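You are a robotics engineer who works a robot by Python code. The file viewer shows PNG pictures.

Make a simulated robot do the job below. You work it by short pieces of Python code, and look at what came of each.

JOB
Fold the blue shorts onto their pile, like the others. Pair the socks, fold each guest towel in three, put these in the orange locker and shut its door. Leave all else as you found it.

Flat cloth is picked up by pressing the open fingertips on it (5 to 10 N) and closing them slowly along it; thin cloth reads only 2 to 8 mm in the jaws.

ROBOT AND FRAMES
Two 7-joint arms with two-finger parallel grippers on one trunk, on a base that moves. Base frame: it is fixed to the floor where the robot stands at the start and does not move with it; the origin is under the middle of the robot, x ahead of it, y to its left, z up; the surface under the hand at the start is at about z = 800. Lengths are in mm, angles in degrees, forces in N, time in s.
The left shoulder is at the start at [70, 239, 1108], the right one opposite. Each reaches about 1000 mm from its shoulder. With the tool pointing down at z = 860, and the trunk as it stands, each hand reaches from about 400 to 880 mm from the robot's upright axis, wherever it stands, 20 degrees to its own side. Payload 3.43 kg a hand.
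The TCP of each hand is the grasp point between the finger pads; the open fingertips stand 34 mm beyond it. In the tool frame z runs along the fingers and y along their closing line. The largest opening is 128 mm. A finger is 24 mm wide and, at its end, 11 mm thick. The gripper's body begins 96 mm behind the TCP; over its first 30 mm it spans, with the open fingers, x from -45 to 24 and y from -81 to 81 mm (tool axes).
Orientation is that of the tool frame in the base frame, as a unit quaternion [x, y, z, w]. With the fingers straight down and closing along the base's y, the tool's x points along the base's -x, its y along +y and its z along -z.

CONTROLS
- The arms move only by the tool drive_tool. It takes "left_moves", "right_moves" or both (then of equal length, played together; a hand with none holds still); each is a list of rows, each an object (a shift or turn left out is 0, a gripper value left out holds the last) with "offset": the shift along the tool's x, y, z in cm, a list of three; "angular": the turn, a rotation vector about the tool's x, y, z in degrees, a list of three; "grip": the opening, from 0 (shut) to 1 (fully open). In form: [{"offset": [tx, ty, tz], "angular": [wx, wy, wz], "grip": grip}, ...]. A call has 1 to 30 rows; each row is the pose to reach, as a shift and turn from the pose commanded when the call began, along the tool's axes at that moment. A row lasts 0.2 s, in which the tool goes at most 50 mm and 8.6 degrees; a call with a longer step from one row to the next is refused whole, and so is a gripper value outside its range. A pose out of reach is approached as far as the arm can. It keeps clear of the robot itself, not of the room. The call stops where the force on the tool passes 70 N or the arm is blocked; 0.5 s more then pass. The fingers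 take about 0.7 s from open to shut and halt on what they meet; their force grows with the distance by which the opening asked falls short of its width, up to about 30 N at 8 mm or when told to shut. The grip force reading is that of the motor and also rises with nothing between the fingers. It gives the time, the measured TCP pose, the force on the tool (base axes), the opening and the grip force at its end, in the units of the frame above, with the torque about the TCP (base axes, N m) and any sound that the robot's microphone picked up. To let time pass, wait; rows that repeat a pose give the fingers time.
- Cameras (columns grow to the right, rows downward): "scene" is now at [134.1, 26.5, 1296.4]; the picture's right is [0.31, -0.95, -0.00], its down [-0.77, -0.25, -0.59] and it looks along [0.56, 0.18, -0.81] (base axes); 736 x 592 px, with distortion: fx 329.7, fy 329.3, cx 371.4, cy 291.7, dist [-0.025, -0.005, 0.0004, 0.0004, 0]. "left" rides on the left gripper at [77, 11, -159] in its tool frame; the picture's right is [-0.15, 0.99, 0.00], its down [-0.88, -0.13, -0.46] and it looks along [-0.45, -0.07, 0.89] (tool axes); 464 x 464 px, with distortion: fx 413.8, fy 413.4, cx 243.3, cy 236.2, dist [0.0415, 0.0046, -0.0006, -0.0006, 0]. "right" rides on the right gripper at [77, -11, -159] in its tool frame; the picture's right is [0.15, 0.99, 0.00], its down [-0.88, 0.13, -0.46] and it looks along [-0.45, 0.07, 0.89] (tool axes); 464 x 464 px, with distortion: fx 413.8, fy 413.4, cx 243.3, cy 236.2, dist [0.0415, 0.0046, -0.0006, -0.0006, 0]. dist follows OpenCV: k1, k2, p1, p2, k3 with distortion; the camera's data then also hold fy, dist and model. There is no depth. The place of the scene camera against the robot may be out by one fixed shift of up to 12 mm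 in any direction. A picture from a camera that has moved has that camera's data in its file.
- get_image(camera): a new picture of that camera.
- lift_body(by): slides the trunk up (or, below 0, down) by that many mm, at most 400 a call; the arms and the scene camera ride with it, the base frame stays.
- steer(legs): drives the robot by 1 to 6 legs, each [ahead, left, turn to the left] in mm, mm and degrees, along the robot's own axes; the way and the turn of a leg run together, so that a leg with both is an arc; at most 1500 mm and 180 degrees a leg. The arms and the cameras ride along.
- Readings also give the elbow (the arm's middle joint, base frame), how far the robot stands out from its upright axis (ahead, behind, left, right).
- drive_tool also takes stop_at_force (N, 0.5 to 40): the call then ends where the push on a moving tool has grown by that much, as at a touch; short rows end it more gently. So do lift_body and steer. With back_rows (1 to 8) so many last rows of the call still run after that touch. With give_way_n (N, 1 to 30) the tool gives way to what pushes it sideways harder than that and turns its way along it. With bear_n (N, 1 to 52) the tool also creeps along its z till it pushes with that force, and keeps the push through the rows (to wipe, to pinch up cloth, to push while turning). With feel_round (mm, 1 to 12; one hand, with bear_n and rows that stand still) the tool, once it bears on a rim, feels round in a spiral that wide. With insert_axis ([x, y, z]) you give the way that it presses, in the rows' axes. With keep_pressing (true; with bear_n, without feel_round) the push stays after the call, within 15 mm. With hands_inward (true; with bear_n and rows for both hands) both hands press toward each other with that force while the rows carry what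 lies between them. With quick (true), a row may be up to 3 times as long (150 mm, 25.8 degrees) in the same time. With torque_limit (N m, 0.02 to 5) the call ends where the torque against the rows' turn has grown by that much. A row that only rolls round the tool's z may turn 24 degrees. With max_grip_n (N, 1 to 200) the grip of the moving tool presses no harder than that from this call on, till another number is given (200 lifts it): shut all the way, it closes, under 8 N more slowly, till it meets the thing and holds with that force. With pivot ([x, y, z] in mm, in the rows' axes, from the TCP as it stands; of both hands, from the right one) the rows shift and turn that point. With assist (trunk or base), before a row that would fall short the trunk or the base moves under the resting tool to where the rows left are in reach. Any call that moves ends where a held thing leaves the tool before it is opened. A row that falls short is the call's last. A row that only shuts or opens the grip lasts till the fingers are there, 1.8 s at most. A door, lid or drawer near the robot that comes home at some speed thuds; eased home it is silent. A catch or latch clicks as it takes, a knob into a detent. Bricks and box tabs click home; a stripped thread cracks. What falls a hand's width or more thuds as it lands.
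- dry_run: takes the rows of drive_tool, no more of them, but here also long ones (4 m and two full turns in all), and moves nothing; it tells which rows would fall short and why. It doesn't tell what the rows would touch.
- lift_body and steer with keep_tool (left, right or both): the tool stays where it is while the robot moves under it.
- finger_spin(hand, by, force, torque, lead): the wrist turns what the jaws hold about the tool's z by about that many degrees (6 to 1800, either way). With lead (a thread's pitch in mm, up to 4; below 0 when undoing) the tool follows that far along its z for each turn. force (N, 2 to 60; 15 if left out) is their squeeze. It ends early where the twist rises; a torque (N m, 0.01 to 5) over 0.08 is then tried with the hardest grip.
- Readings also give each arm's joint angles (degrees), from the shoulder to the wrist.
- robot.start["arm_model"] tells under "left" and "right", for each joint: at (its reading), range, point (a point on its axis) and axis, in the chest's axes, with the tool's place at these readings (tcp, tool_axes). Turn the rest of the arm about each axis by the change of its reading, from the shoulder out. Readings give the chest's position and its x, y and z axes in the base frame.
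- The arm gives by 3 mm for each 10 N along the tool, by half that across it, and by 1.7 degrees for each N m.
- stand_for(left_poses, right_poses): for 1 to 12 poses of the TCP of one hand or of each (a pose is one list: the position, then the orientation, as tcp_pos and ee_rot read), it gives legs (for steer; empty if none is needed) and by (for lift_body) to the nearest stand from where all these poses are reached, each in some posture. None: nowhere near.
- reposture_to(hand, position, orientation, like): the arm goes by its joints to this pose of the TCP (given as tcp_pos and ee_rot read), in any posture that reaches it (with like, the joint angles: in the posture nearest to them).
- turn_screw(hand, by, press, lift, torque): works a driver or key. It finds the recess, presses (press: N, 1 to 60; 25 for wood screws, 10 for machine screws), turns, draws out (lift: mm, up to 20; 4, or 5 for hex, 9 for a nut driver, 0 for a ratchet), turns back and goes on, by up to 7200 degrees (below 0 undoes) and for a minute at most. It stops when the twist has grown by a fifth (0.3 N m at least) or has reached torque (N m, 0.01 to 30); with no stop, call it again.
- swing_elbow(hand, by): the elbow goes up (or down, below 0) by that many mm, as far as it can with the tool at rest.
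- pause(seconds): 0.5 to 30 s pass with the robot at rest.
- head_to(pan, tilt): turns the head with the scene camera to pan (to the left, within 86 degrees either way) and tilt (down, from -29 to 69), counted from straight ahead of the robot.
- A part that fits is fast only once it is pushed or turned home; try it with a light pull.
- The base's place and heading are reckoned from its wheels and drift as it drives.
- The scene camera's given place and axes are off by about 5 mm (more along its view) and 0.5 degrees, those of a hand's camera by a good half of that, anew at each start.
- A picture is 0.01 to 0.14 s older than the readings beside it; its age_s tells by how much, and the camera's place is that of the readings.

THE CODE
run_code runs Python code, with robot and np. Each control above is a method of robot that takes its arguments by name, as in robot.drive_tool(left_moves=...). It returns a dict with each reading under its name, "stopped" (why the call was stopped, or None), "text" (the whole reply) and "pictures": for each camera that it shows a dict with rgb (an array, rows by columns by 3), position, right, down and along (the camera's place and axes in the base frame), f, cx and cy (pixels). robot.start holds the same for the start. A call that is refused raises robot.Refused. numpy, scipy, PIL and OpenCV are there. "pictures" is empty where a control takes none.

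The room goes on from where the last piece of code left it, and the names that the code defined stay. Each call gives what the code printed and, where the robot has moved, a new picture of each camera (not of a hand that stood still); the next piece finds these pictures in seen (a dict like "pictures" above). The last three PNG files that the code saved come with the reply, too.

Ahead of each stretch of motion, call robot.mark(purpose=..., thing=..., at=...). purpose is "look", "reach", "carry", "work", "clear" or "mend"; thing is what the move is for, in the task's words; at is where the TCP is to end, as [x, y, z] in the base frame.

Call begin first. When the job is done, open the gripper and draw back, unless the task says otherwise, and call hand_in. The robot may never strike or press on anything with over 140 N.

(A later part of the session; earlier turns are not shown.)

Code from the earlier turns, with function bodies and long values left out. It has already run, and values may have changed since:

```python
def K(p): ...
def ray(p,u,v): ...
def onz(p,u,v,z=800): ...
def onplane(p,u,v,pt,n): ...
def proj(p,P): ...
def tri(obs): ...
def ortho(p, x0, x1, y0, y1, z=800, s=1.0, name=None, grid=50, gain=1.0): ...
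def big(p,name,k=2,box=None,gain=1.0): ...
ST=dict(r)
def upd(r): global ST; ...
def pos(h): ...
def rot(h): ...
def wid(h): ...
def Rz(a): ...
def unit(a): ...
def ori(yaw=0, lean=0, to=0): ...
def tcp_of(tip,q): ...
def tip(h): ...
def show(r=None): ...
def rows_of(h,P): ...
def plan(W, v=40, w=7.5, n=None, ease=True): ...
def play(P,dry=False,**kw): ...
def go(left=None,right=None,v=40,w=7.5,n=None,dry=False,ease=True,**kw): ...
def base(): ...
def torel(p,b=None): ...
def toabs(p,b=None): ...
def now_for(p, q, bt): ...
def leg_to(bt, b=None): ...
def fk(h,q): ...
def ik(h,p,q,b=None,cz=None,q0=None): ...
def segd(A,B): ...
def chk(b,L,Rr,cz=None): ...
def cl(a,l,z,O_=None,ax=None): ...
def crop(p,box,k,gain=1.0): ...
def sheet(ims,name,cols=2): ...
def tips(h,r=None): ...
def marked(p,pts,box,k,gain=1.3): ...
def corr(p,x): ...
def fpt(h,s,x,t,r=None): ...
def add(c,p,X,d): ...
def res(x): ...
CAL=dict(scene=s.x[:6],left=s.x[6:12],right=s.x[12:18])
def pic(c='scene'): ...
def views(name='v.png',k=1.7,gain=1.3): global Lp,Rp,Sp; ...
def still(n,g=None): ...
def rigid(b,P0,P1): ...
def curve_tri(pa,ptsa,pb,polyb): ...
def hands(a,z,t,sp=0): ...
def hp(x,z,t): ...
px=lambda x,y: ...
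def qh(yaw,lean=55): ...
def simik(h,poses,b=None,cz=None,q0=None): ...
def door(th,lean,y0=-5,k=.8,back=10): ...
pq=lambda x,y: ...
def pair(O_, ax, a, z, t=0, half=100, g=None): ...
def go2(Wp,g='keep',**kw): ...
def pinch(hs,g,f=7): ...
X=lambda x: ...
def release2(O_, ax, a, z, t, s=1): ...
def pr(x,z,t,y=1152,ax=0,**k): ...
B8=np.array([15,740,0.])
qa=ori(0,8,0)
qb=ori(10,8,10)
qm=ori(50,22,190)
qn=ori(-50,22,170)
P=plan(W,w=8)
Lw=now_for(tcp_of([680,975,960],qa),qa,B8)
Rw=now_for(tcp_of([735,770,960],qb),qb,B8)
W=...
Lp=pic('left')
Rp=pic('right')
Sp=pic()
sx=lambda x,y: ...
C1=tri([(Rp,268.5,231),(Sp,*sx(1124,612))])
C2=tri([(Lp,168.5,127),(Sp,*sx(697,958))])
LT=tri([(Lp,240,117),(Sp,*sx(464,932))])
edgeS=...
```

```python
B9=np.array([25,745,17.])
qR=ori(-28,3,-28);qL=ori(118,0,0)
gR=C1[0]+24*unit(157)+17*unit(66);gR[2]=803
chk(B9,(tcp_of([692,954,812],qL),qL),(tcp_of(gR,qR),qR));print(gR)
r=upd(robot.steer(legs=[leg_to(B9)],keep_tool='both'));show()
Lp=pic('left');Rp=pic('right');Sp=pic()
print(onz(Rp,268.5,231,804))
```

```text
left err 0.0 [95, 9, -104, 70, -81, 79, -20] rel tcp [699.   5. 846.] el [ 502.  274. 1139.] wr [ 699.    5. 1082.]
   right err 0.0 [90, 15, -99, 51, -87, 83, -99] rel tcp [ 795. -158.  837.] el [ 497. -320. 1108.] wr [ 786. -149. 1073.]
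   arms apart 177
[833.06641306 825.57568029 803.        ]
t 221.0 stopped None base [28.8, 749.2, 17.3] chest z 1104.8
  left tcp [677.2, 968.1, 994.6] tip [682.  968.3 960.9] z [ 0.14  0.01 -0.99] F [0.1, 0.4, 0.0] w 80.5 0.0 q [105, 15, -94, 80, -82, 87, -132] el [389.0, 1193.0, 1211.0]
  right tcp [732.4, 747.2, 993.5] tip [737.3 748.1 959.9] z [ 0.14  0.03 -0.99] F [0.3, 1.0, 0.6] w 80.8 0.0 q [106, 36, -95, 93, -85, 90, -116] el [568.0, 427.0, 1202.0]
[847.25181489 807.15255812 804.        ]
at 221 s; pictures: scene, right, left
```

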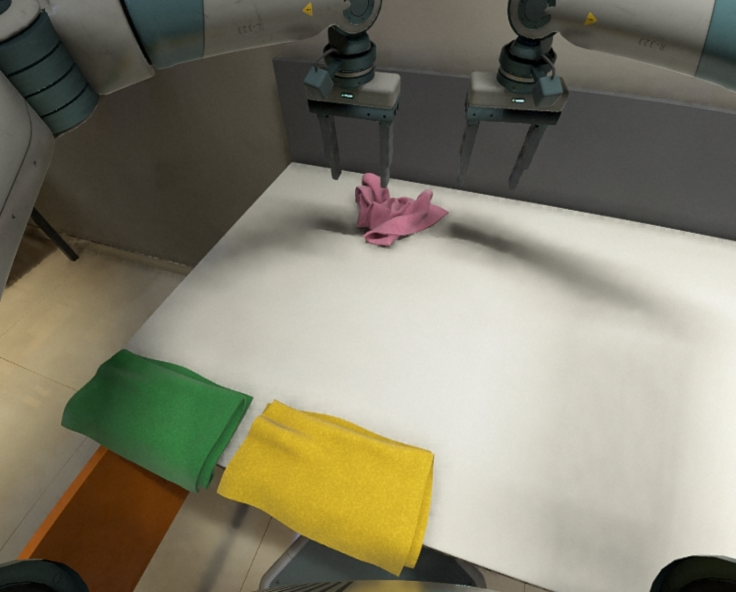

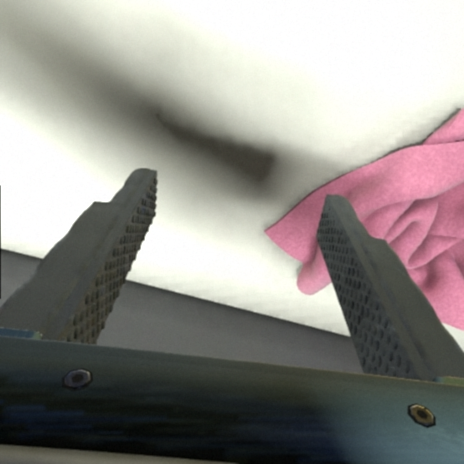

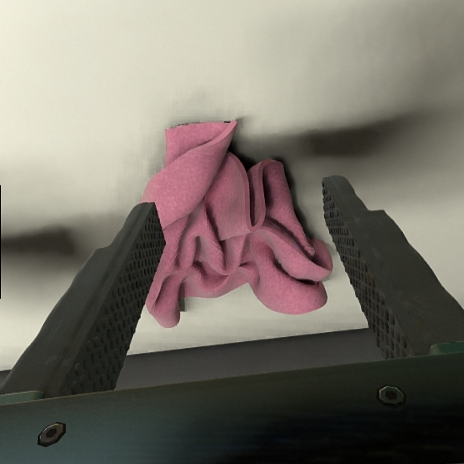

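```python
C1n=onz(Rp,264,231,804);LTn=onz(Lp,237,119.5,825);print(C1n,LTn)
qR=ori(-28,0,0);qL=ori(120,15,-50)
gR=C1n+24*unit(157)+15*unit(66);gR[2]=803
gL=LTn+11*unit(-58);gL[2]=808
W=dict(left=[(tcp_of(gL+[-8,6,95],ori(75,12,-30)),ori(75,12,-30),45),(tcp_of(gL+[-6,7,38],qL),qL,34)],right=[(tcp_of(gR+[-12,-14,90],ori(-15,2,0)),ori(-15,2,0),45),(tcp_of(gR+[0,0,22],qR),qR,32)])
r=play(plan(W,w=8));show();views()
```

```text
[848.65283044 803.03654471 804.        ] [683.0972779 967.8635244 825.       ]
t 225.8 stopped None base [28.8, 749.2, 17.3] chest z 1104.3
  left tcp [677.1, 973.1, 878.9] tip [682.6 966.3 846. ] z [ 0.16 -0.2  -0.97] F [0.6, 0.4, 0.7] w 34.6 0.0 q [96, 21, -99, 85, -83, 69, -14] el [376.0, 1236.0, 1144.0]
  right tcp [832.0, 827.7, 859.0] tip [832.  827.6 825. ] z [ 0. -0. -1.] F [0.4, 0.0, 0.8] w 32.5 0.1 q [92, 16, -98, 51, -84, 86, -100] el [593.0, 583.0, 1119.0]
  > left joints allow a turn about the tool's z of: [150.0, -190.0]
  > right joints allow a turn about the tool's z of: [270.0, -70.0]
at 226 s; pictures: scene, right, left, v.png
```

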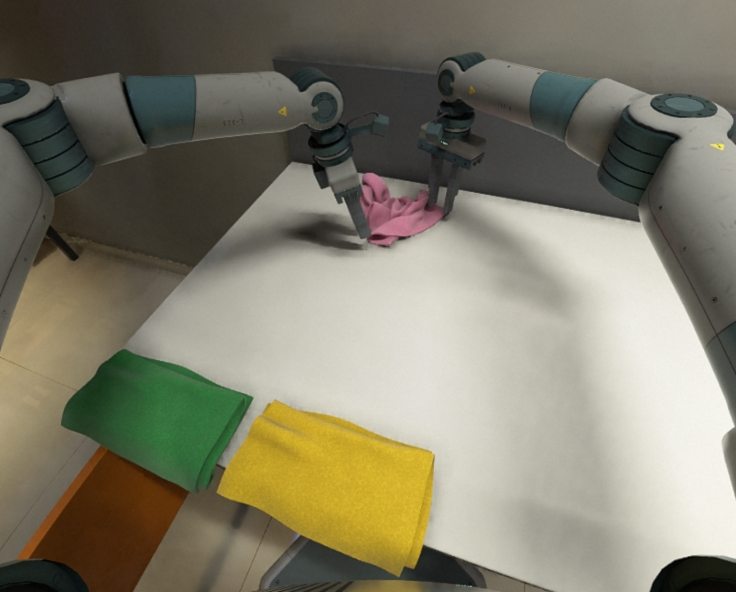

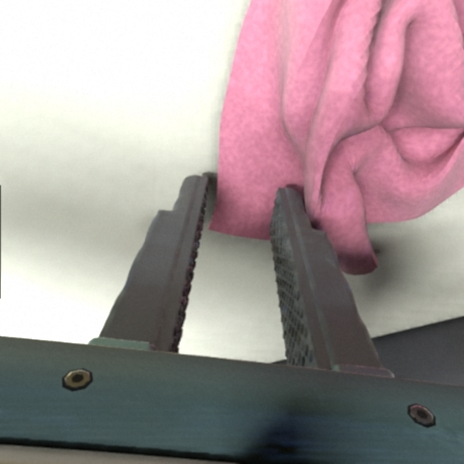

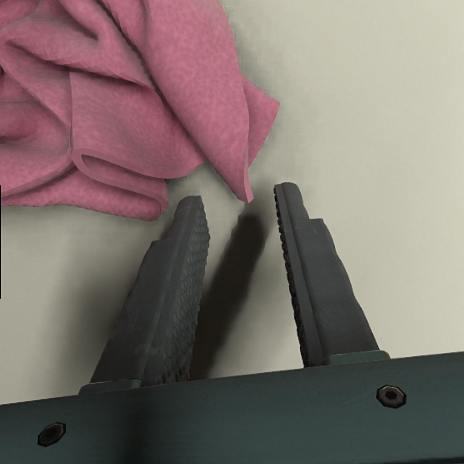

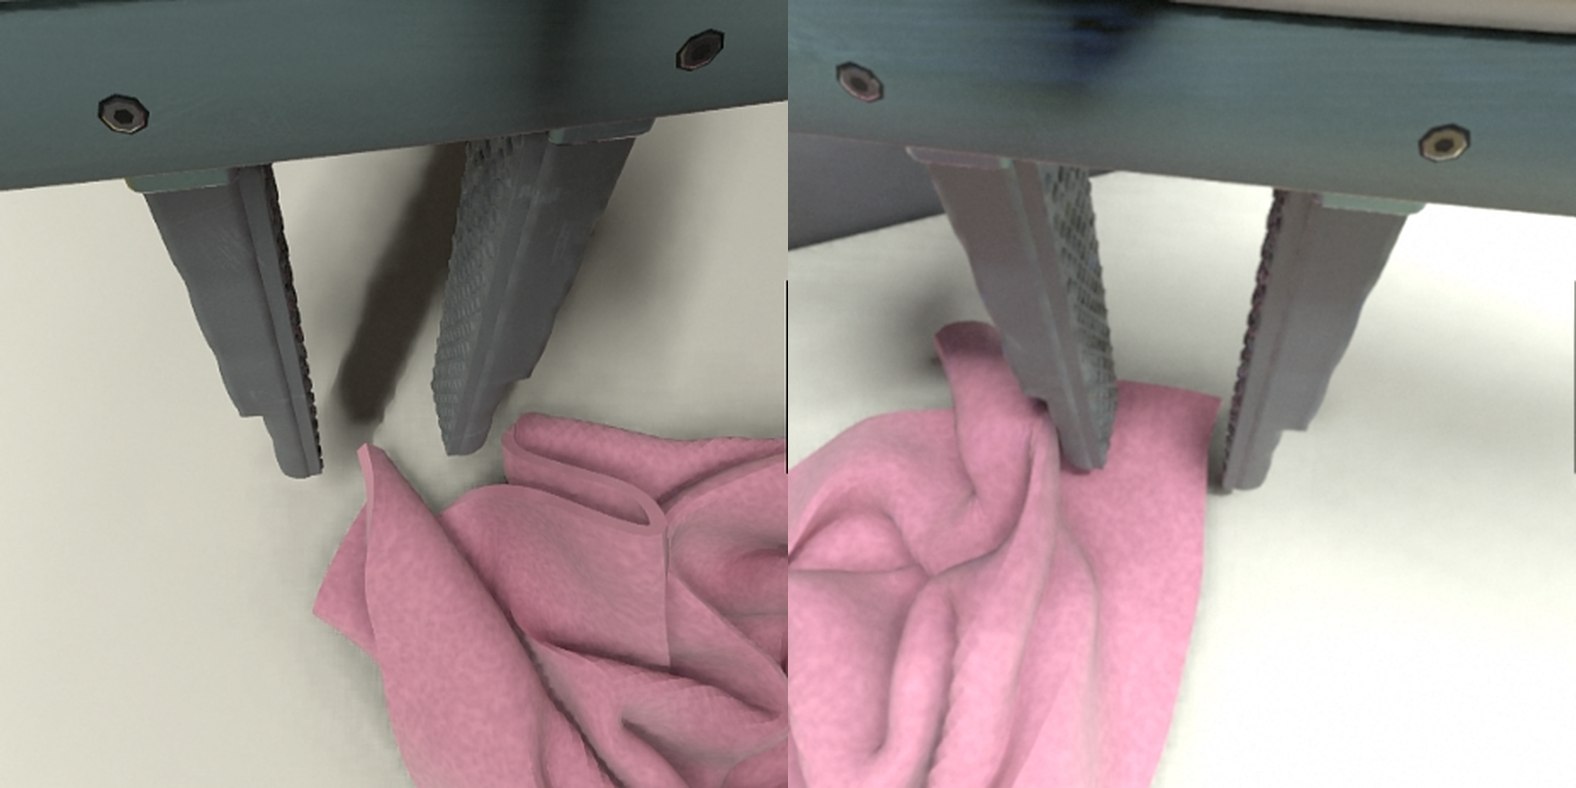

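```python
print(tri([(Lp,248,201),(corr(seen['left'],CAL['left']),248,201),(Sp,366,241)]) if 0 else '', onz(Lp,248,201,825),onz(Rp,210,229,804))
def foot(t,q,w): return np.array(t)+q.apply([[x,s*(w/2+k),0] for s in(1,-1) for x in(12,-12) for k in(0,11)])
gL=onz(Lp,248,201,825)+14*unit(-52);gL[2]=807
gR2=gR+5*unit(62)
sheet([marked(Lp,np.vstack([foot(gL,qL,34),foot(gL-18*qL.apply([0,0,1]),qL,34)]),(130,60,360,290),3.4).rotate(180),marked(Rp,foot(gR2,qR,32),(130,60,360,290),3.4).rotate(180)],'a.png')
```

```text
[682.79869238 964.60052126 825.        ] [848.64407024 803.82613215 804.        ]
at 226 s; pictures: a.png
```

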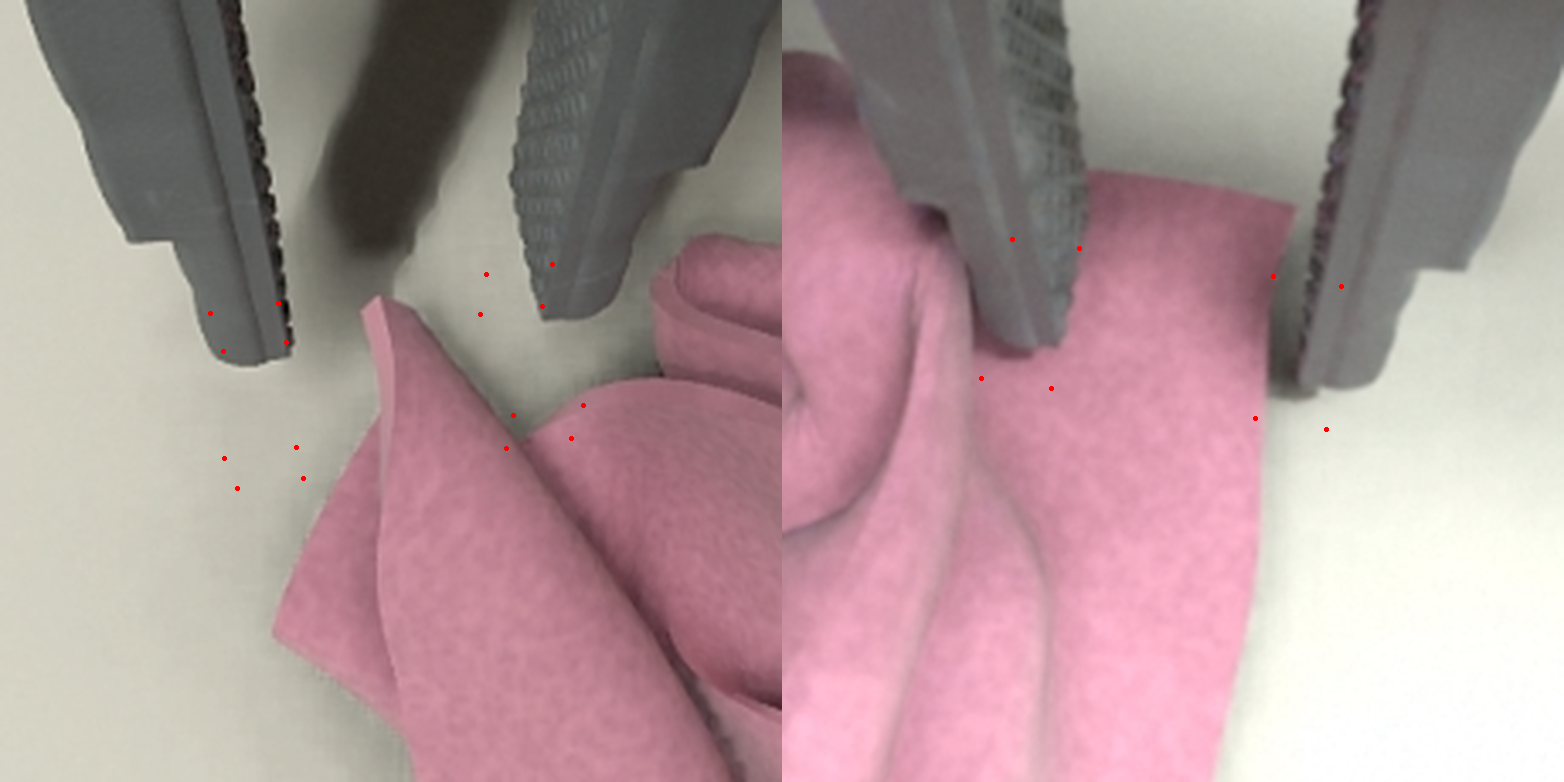

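```python
gL2=gL+6*unit(210);gL2[2]=812
gR3=gR+10*unit(62);gR3[2]=809
r=go(left=[(tcp_of(gL2,qL),qL,32)],right=[(tcp_of(gR3,qR),qR,30)],v=14);show()
r=upd(robot.drive_tool(right_moves=still(4),bear_n=7))
r=upd(robot.drive_tool(right_moves=still(3,[21,12,0]),bear_n=7))
r=upd(robot.drive_tool(left_moves=still(2,[14,0])));show();views()
```

```text
t 227.3 stopped None base [28.8, 749.2, 17.3] chest z 1104.3
  left tcp [679.7, 957.7, 844.6] tip [685.5 951.  811.8] z [ 0.17 -0.2  -0.97] F [0.1, 0.2, 0.9] w 31.5 0.0 q [94, 19, -100, 85, -86, 66, -13] el [385.0, 1226.0, 1125.0]
  right tcp [837.4, 834.8, 843.4] tip [837.3 835.  809.4] z [-0.  0. -1.] F [-0.5, 0.1, 0.6] w 29.7 0.1 q [91, 14, -98, 47, -84, 85, -102] el [591.0, 596.0, 1108.0]
  > left joints allow a turn about the tool's z of: [150.0, -190.0]
  > right joints allow a turn about the tool's z of: [280.0, -70.0]
t 239.7 stopped None base [28.8, 749.2, 17.3] chest z 1104.3
  left tcp [680.1, 957.7, 845.3] tip [685.9 951.  812.5] z [ 0.17 -0.2  -0.97] F [0.1, 0.2, 0.9] w 4.2 3.7 q [94, 19, -100, 84, -85, 66, -13] el [385.0, 1225.0, 1125.0]
  right tcp [837.6, 835.3, 838.1] tip [837.5 835.5 804.1] z [-0.  0. -1.] F [1.0, -0.4, 7.0] w 6.6 14.4 q [90, 14, -98, 46, -84, 85, -102] el [591.0, 598.0, 1104.0]
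  > left joints allow a turn about the tool's z of: [150.0, -190.0]
at 240 s; pictures: scene, right, left, v.png
```

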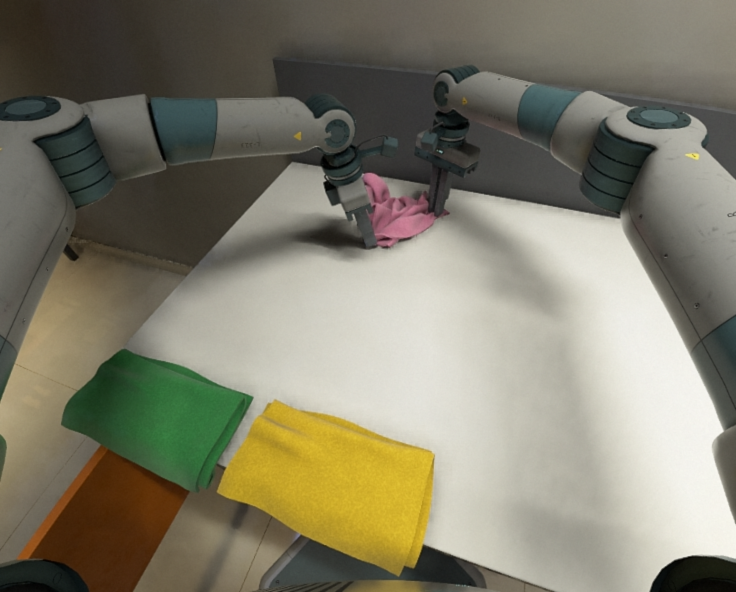

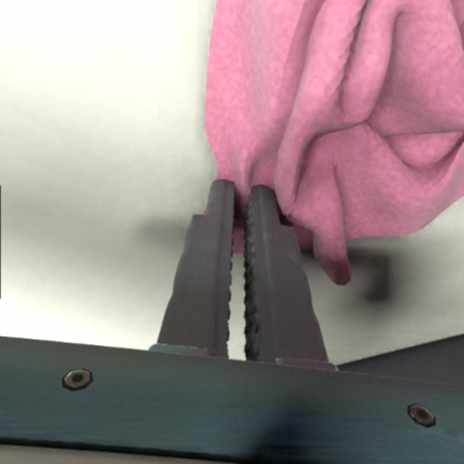

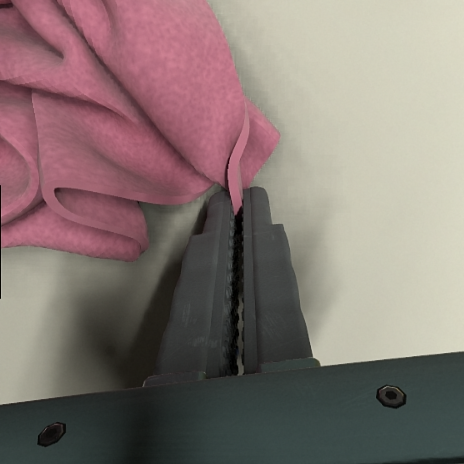

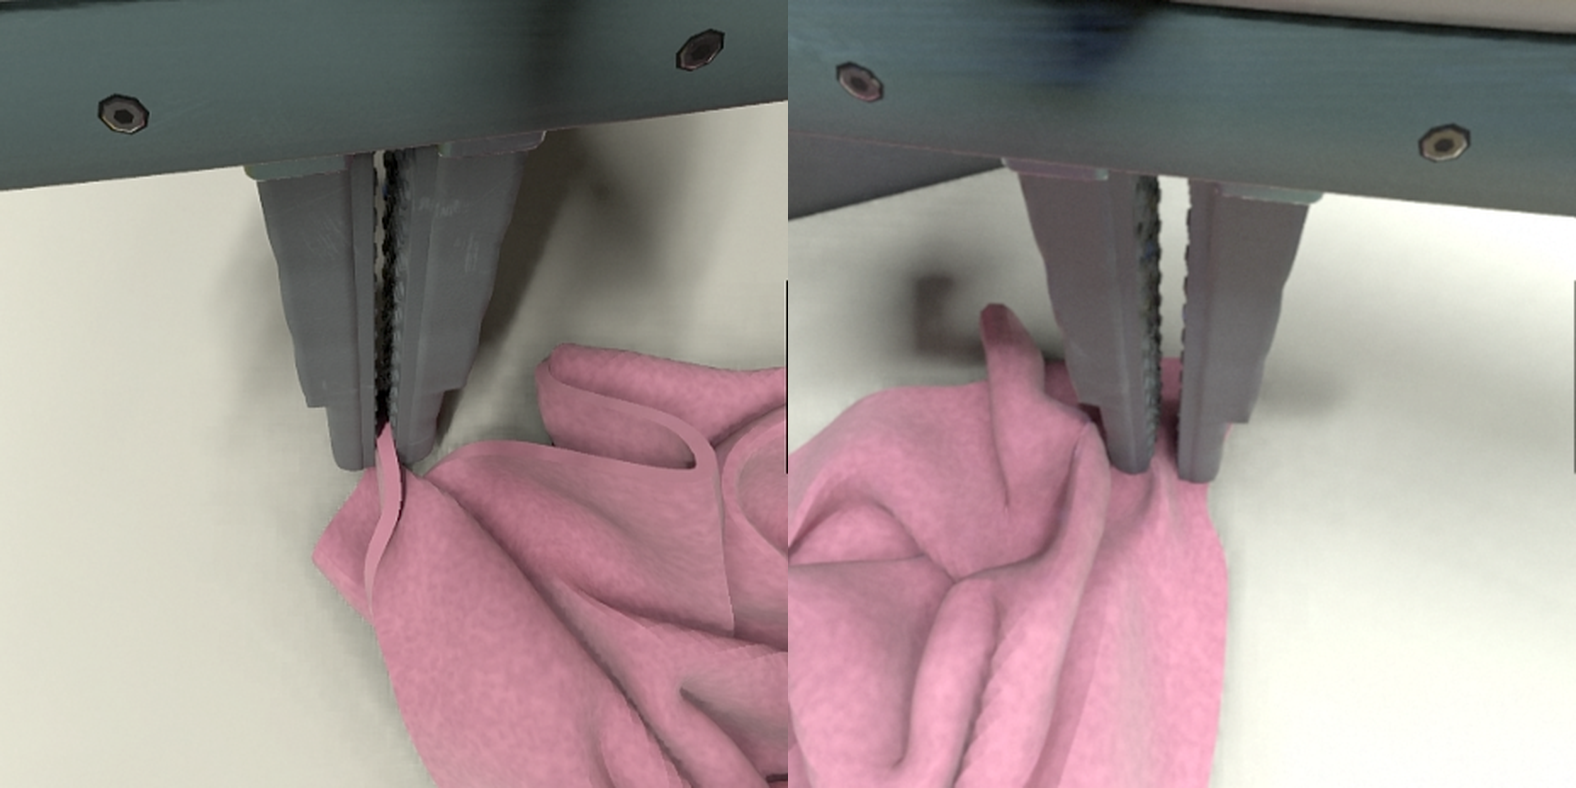

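```python
robot.mark(purpose='work',thing='pink guest towel: spread out',at=[300,560,845])
cen=(tip('left')+tip('right'))/2;print(cen,np.linalg.norm(tip('left')-tip('right')))
w1=[(tcp_of(tip('left')+[-6,-4,90],qL),qL,0),(tcp_of(tip('right')+[-14,-10,98],ori(-34,3,140)),ori(-34,3,140),0)]
w2=pair((720,850),32,0,1050,8,half=100)
w3=pair((655,770),15,0,1235,22,half=102)
chk(base(),*w2);chk(base(),*w3)
Wp=[w1,w2,w3]
P=plan(dict(left=[w[0] for w in Wp],right=[w[1] for w in Wp]),v=26)
for h in P: P[h]=[(p,q_,0) for p,q_,_ in P[h]]
play(P,dry=True)
```

```text
[761.69021786 893.23410003 808.28568888] 190.80987572497787
   left err 0.0 [114, 14, -95, 81, -74, 86, -8] rel tcp [ 659.  -10. 1083.] el [ 464.  307. 1277.] wr [ 620.   10. 1315.]
   right err 0.0 [109, 33, -92, 75, -74, 92, -61] rel tcp [ 712. -211. 1083.] el [ 429. -449. 1233.] wr [ 688. -247. 1315.]
   arms apart 208
   left err 0.0 [128, 10, -86, 79, -72, 92, -20] rel tcp [ 596.  -60. 1266.] el [ 408.  277. 1376.] wr [ 509.  -27. 1483.]
   right err 0.0 [129, 46, -86, 95, -73, 100, -36] rel tcp [ 587. -272. 1266.] el [ 321. -528. 1311.] wr [ 498. -297. 1483.]
   arms apart 212
every row is in reach
at 240 s; pictures: scene
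```

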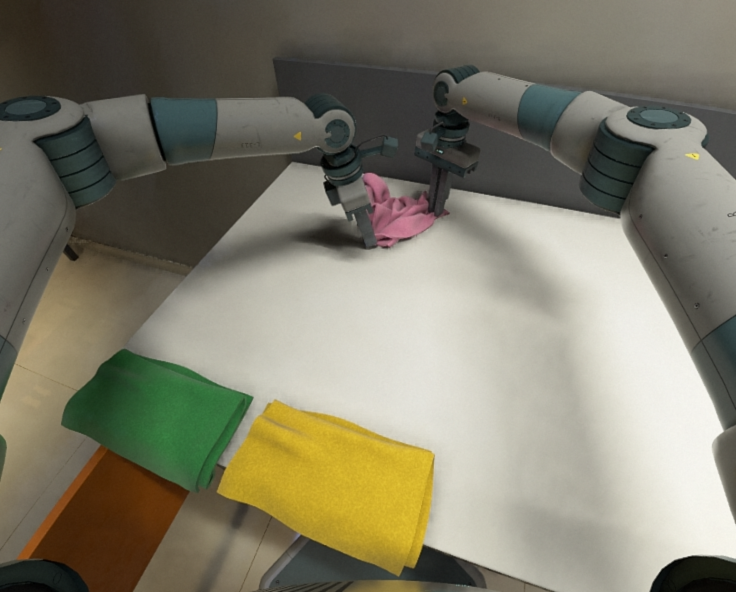

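```python
c3=toabs([790,0,0])[:2]
w2=pair((762,925),32,0,1050,12,half=99)
w3=pair(c3,17.3,0,1235,27,half=102)
chk(base(),*w2);chk(base(),*w3)
w1=[(tcp_of(tip('left')+[0,2,90],qL),qL,0),(tcp_of(tip('right')+[-6,0,98],ori(-34,3,60)),ori(-34,3,60),0)]
r=go2([w1,w2,w3],g=0,v=26);show();views();big(Sp,'a.png',k=3,box=(200,0,540,300),gain=1.2)
```

```text
left err 0.0 [112, 17, -96, 75, -78, 86, -18] rel tcp [ 719.   48. 1083.] el [ 463.  331. 1267.] wr [ 665.   63. 1312.]
   right err 0.0 [107, 23, -91, 62, -77, 89, -65] rel tcp [ 772. -152. 1083.] el [ 462. -379. 1231.] wr [ 732. -192. 1312.]
   arms apart 206
   left err 0.0 [122, 16, -92, 57, -80, 88, -49] rel tcp [ 775.  106. 1265.] el [ 430.  329. 1332.] wr [ 668.  135. 1474.]
   right err 0.0 [121, 16, -89, 57, -82, 89, -49] rel tcp [ 775. -106. 1265.] el [ 434. -329. 1326.] wr [ 668. -135. 1474.]
   arms apart 212
t 244.4 stopped None base [28.8, 749.2, 17.3] chest z 1105.0
  left tcp [737.2, 1081.8, 1264.0] tip [ 753.  1082.4 1233.9] z [ 0.46  0.02 -0.89] F [0.2, 0.2, 0.3] w 4.2 3.7 q [122, 16, -90, 55, -81, 89, -50] el [337.0, 1185.0, 1329.0]
  right tcp [799.1, 879.1, 1261.1] tip [ 812.6  887.5 1231. ] z [ 0.4   0.25 -0.88] F [0.5, 1.0, 1.1] w 6.3 13.2 q [122, 16, -89, 57, -83, 90, -49] el [534.0, 564.0, 1325.0]
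  > left joints allow a turn about the tool's z of: [120.0, -220.0]
  > right joints allow a turn about the tool's z of: [220.0, -120.0]
at 246 s; pictures: scene, right, left, v.png, a.png
```

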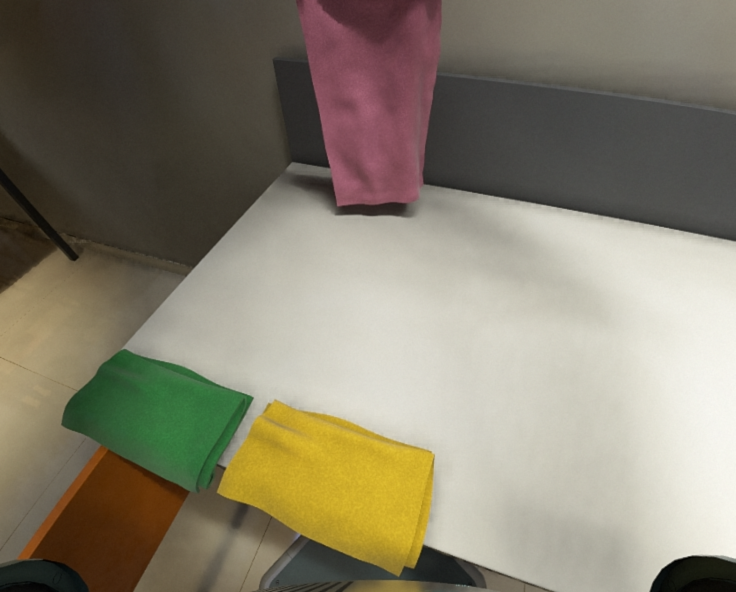

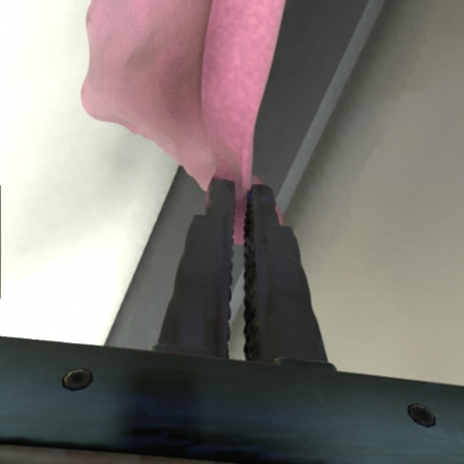

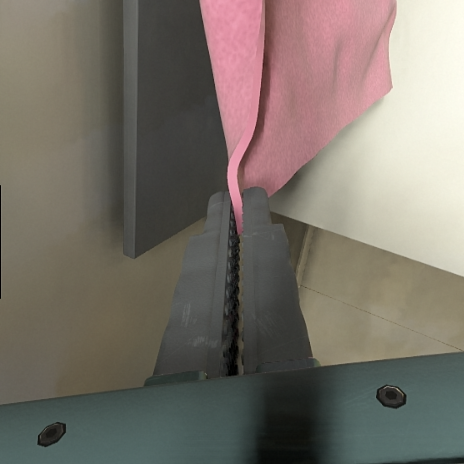

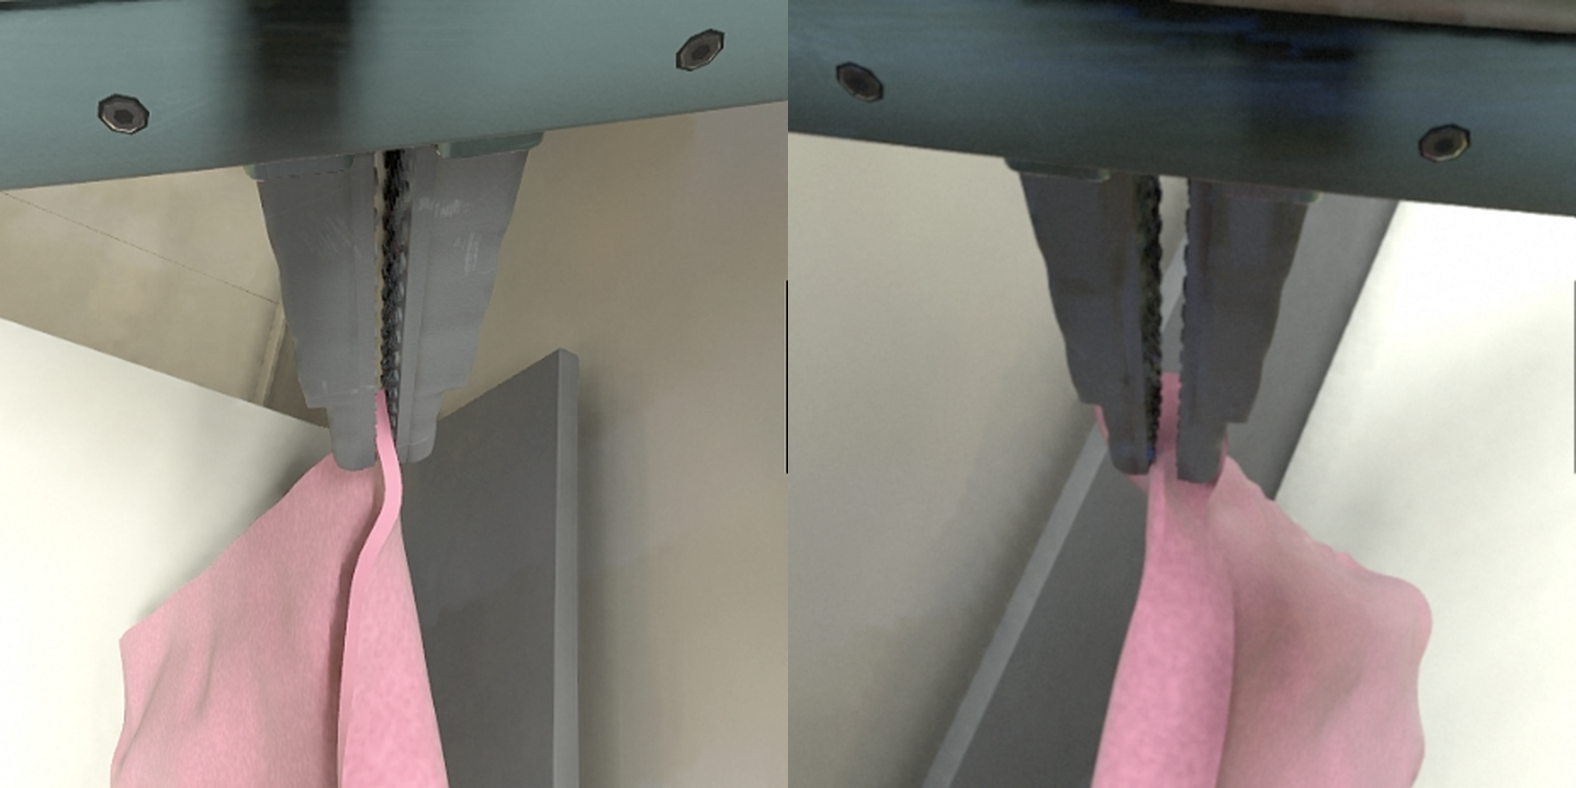

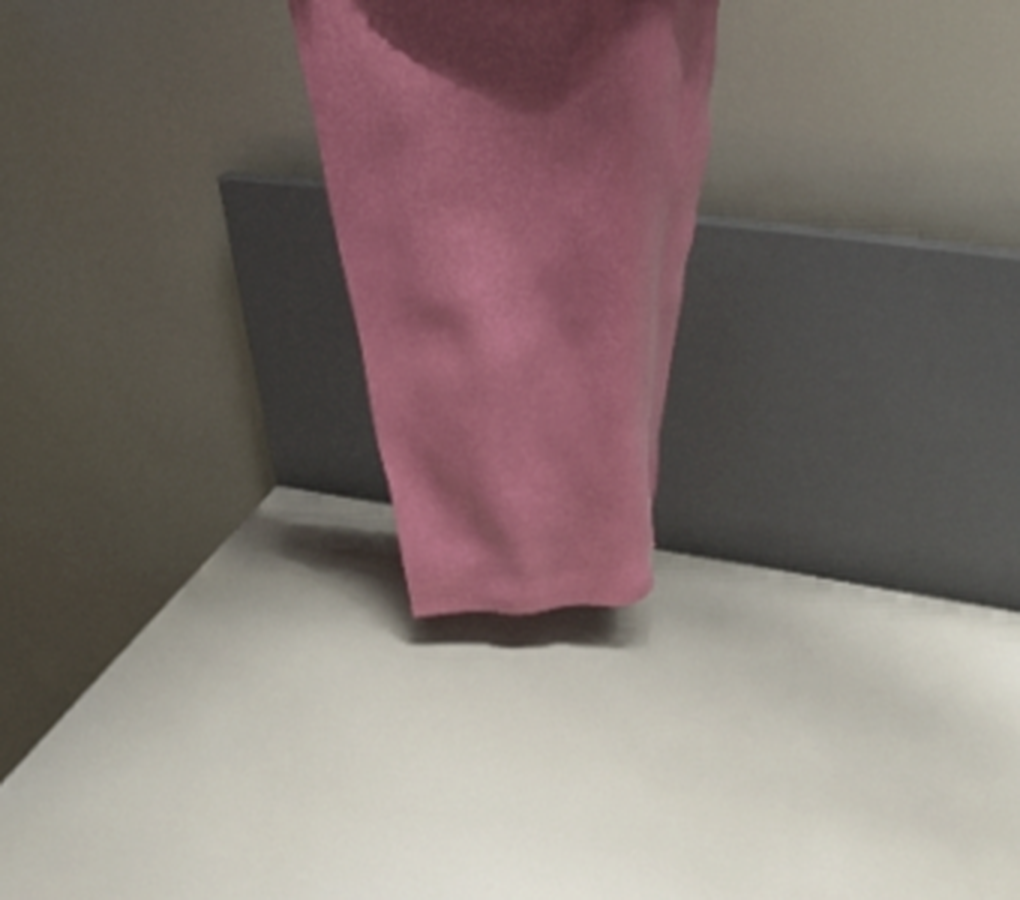

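```python
show()
views()
```

```text
t 244.4 stopped None base [28.8, 749.2, 17.3] chest z 1105.0
  left tcp [737.2, 1081.8, 1264.0] tip [ 753.  1082.4 1233.9] z [ 0.46  0.02 -0.89] F [0.2, 0.2, 0.3] w 4.2 3.7 q [122, 16, -90, 55, -81, 89, -50] el [337.0, 1185.0, 1329.0]
  right tcp [799.1, 879.1, 1261.1] tip [ 812.6  887.5 1231. ] z [ 0.4   0.25 -0.88] F [0.5, 1.0, 1.1] w 6.3 13.2 q [122, 16, -89, 57, -83, 90, -49] el [534.0, 564.0, 1325.0]
  > left joints allow a turn about the tool's z of: [120.0, -220.0]
  > right joints allow a turn about the tool's z of: [220.0, -120.0]
at 248 s; pictures: v.png
```

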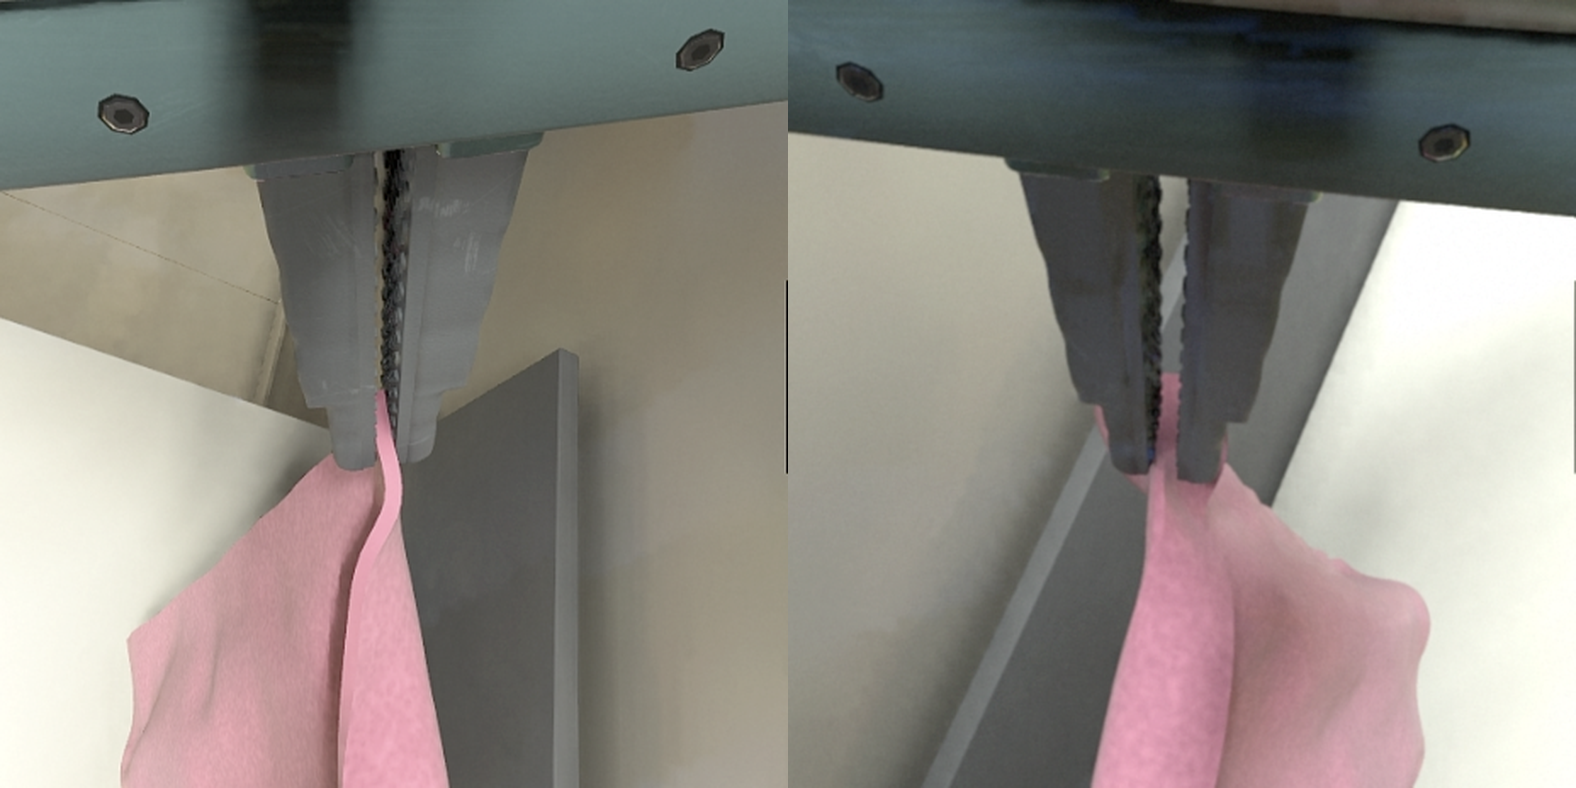

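```python
big(Sp,'s.png',2)
print(ST['text'])
```

```text
time_s: 244.4
left_tcp_pos: [737.2, 1081.8, 1264.0]
left_ee_rot: [0.776, -0.583, 0.186, -0.151]
left_contact_force: [0.2, 0.2, 0.3]
left_torque: [-0.01, 0.12, -0.08]
left_gripper_width: 4.2
left_gripper_force: 3.7
left_joint angles: [122.0, 15.8, -90.2, 55.4, -81.3, 89.2, -49.8]
left_elbow: [337.0, 1185.0, 1329.0]
right_tcp_pos: [799.1, 879.1, 1261.1]
right_ee_rot: [0.562, 0.791, 0.222, 0.093]
right_contact_force: [0.5, 1.0, 1.1]
right_torque: [-0.18, 0.19, -0.06]
right_gripper_width: 6.3
right_gripper_force: 13.2
right_joint angles: [121.5, 16.1, -89.1, 56.7, -82.8, 89.5, -49.2]
right_elbow: [534.0, 564.0, 1325.0]
left joints allow a turn about the tool's z of: [120.0, -220.0]
right joints allow a turn about the tool's z of: [220.0, -120.0]
trunk travel left (down, up): [-585.0, 355.0]
robot x, y, heading: [28.8, 749.2, 17.3]
stands out: [810.0, 300.0, 400.0, 400.0]
chest position: [32.2, 748.5, 1105.0]
chest axes: [[0.954, 0.2997, -0.005], [-0.2997, 0.954, 0.0002], [0.0048, 0.0014, 1.0]]
head pan, tilt: [0.0, 50.0]
at 248 s; pictures: s.png
```

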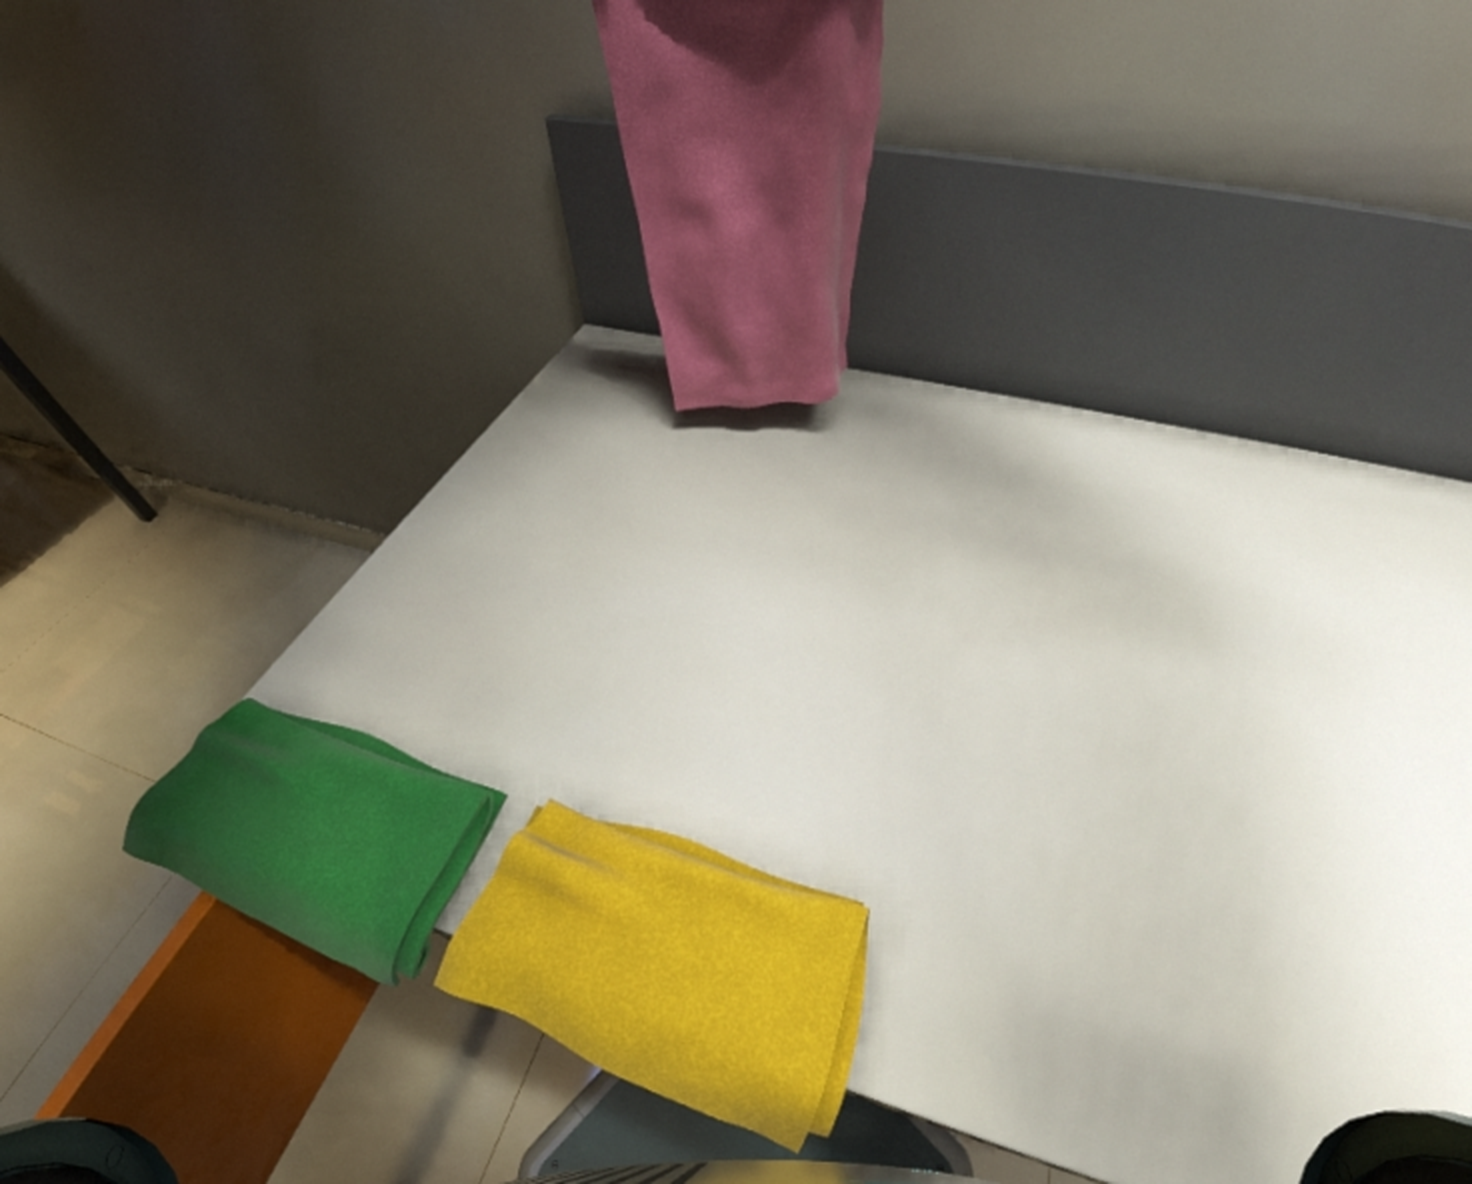

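```python
robot.mark(purpose='carry',thing='pink guest towel',at=[560,540,1262])
r=upd(robot.steer(legs=[leg_to((-215,540,0))]))
show();views();big(Sp,'s.png',2)
```

```text
t 250.9 stopped None base [-219.6, 535.5, -0.4] chest z 1105.0
  left tcp [561.6, 637.6, 1263.1] tip [ 576.8  633.2 1233. ] z [ 0.45 -0.13 -0.89] F [0.7, -0.1, 0.5] w 4.2 3.0 q [122, 16, -90, 56, -81, 89, -50] el [212.0, 858.0, 1328.0]
  right tcp [558.3, 425.0, 1260.8] tip [ 573.6  428.9 1230.7] z [ 0.45  0.12 -0.89] F [0.9, 0.8, 1.6] w 6.3 13.2 q [121, 16, -89, 57, -83, 90, -49] el [208.0, 205.0, 1325.0]
at 253 s; pictures: scene, right, left, v.png, s.png
```

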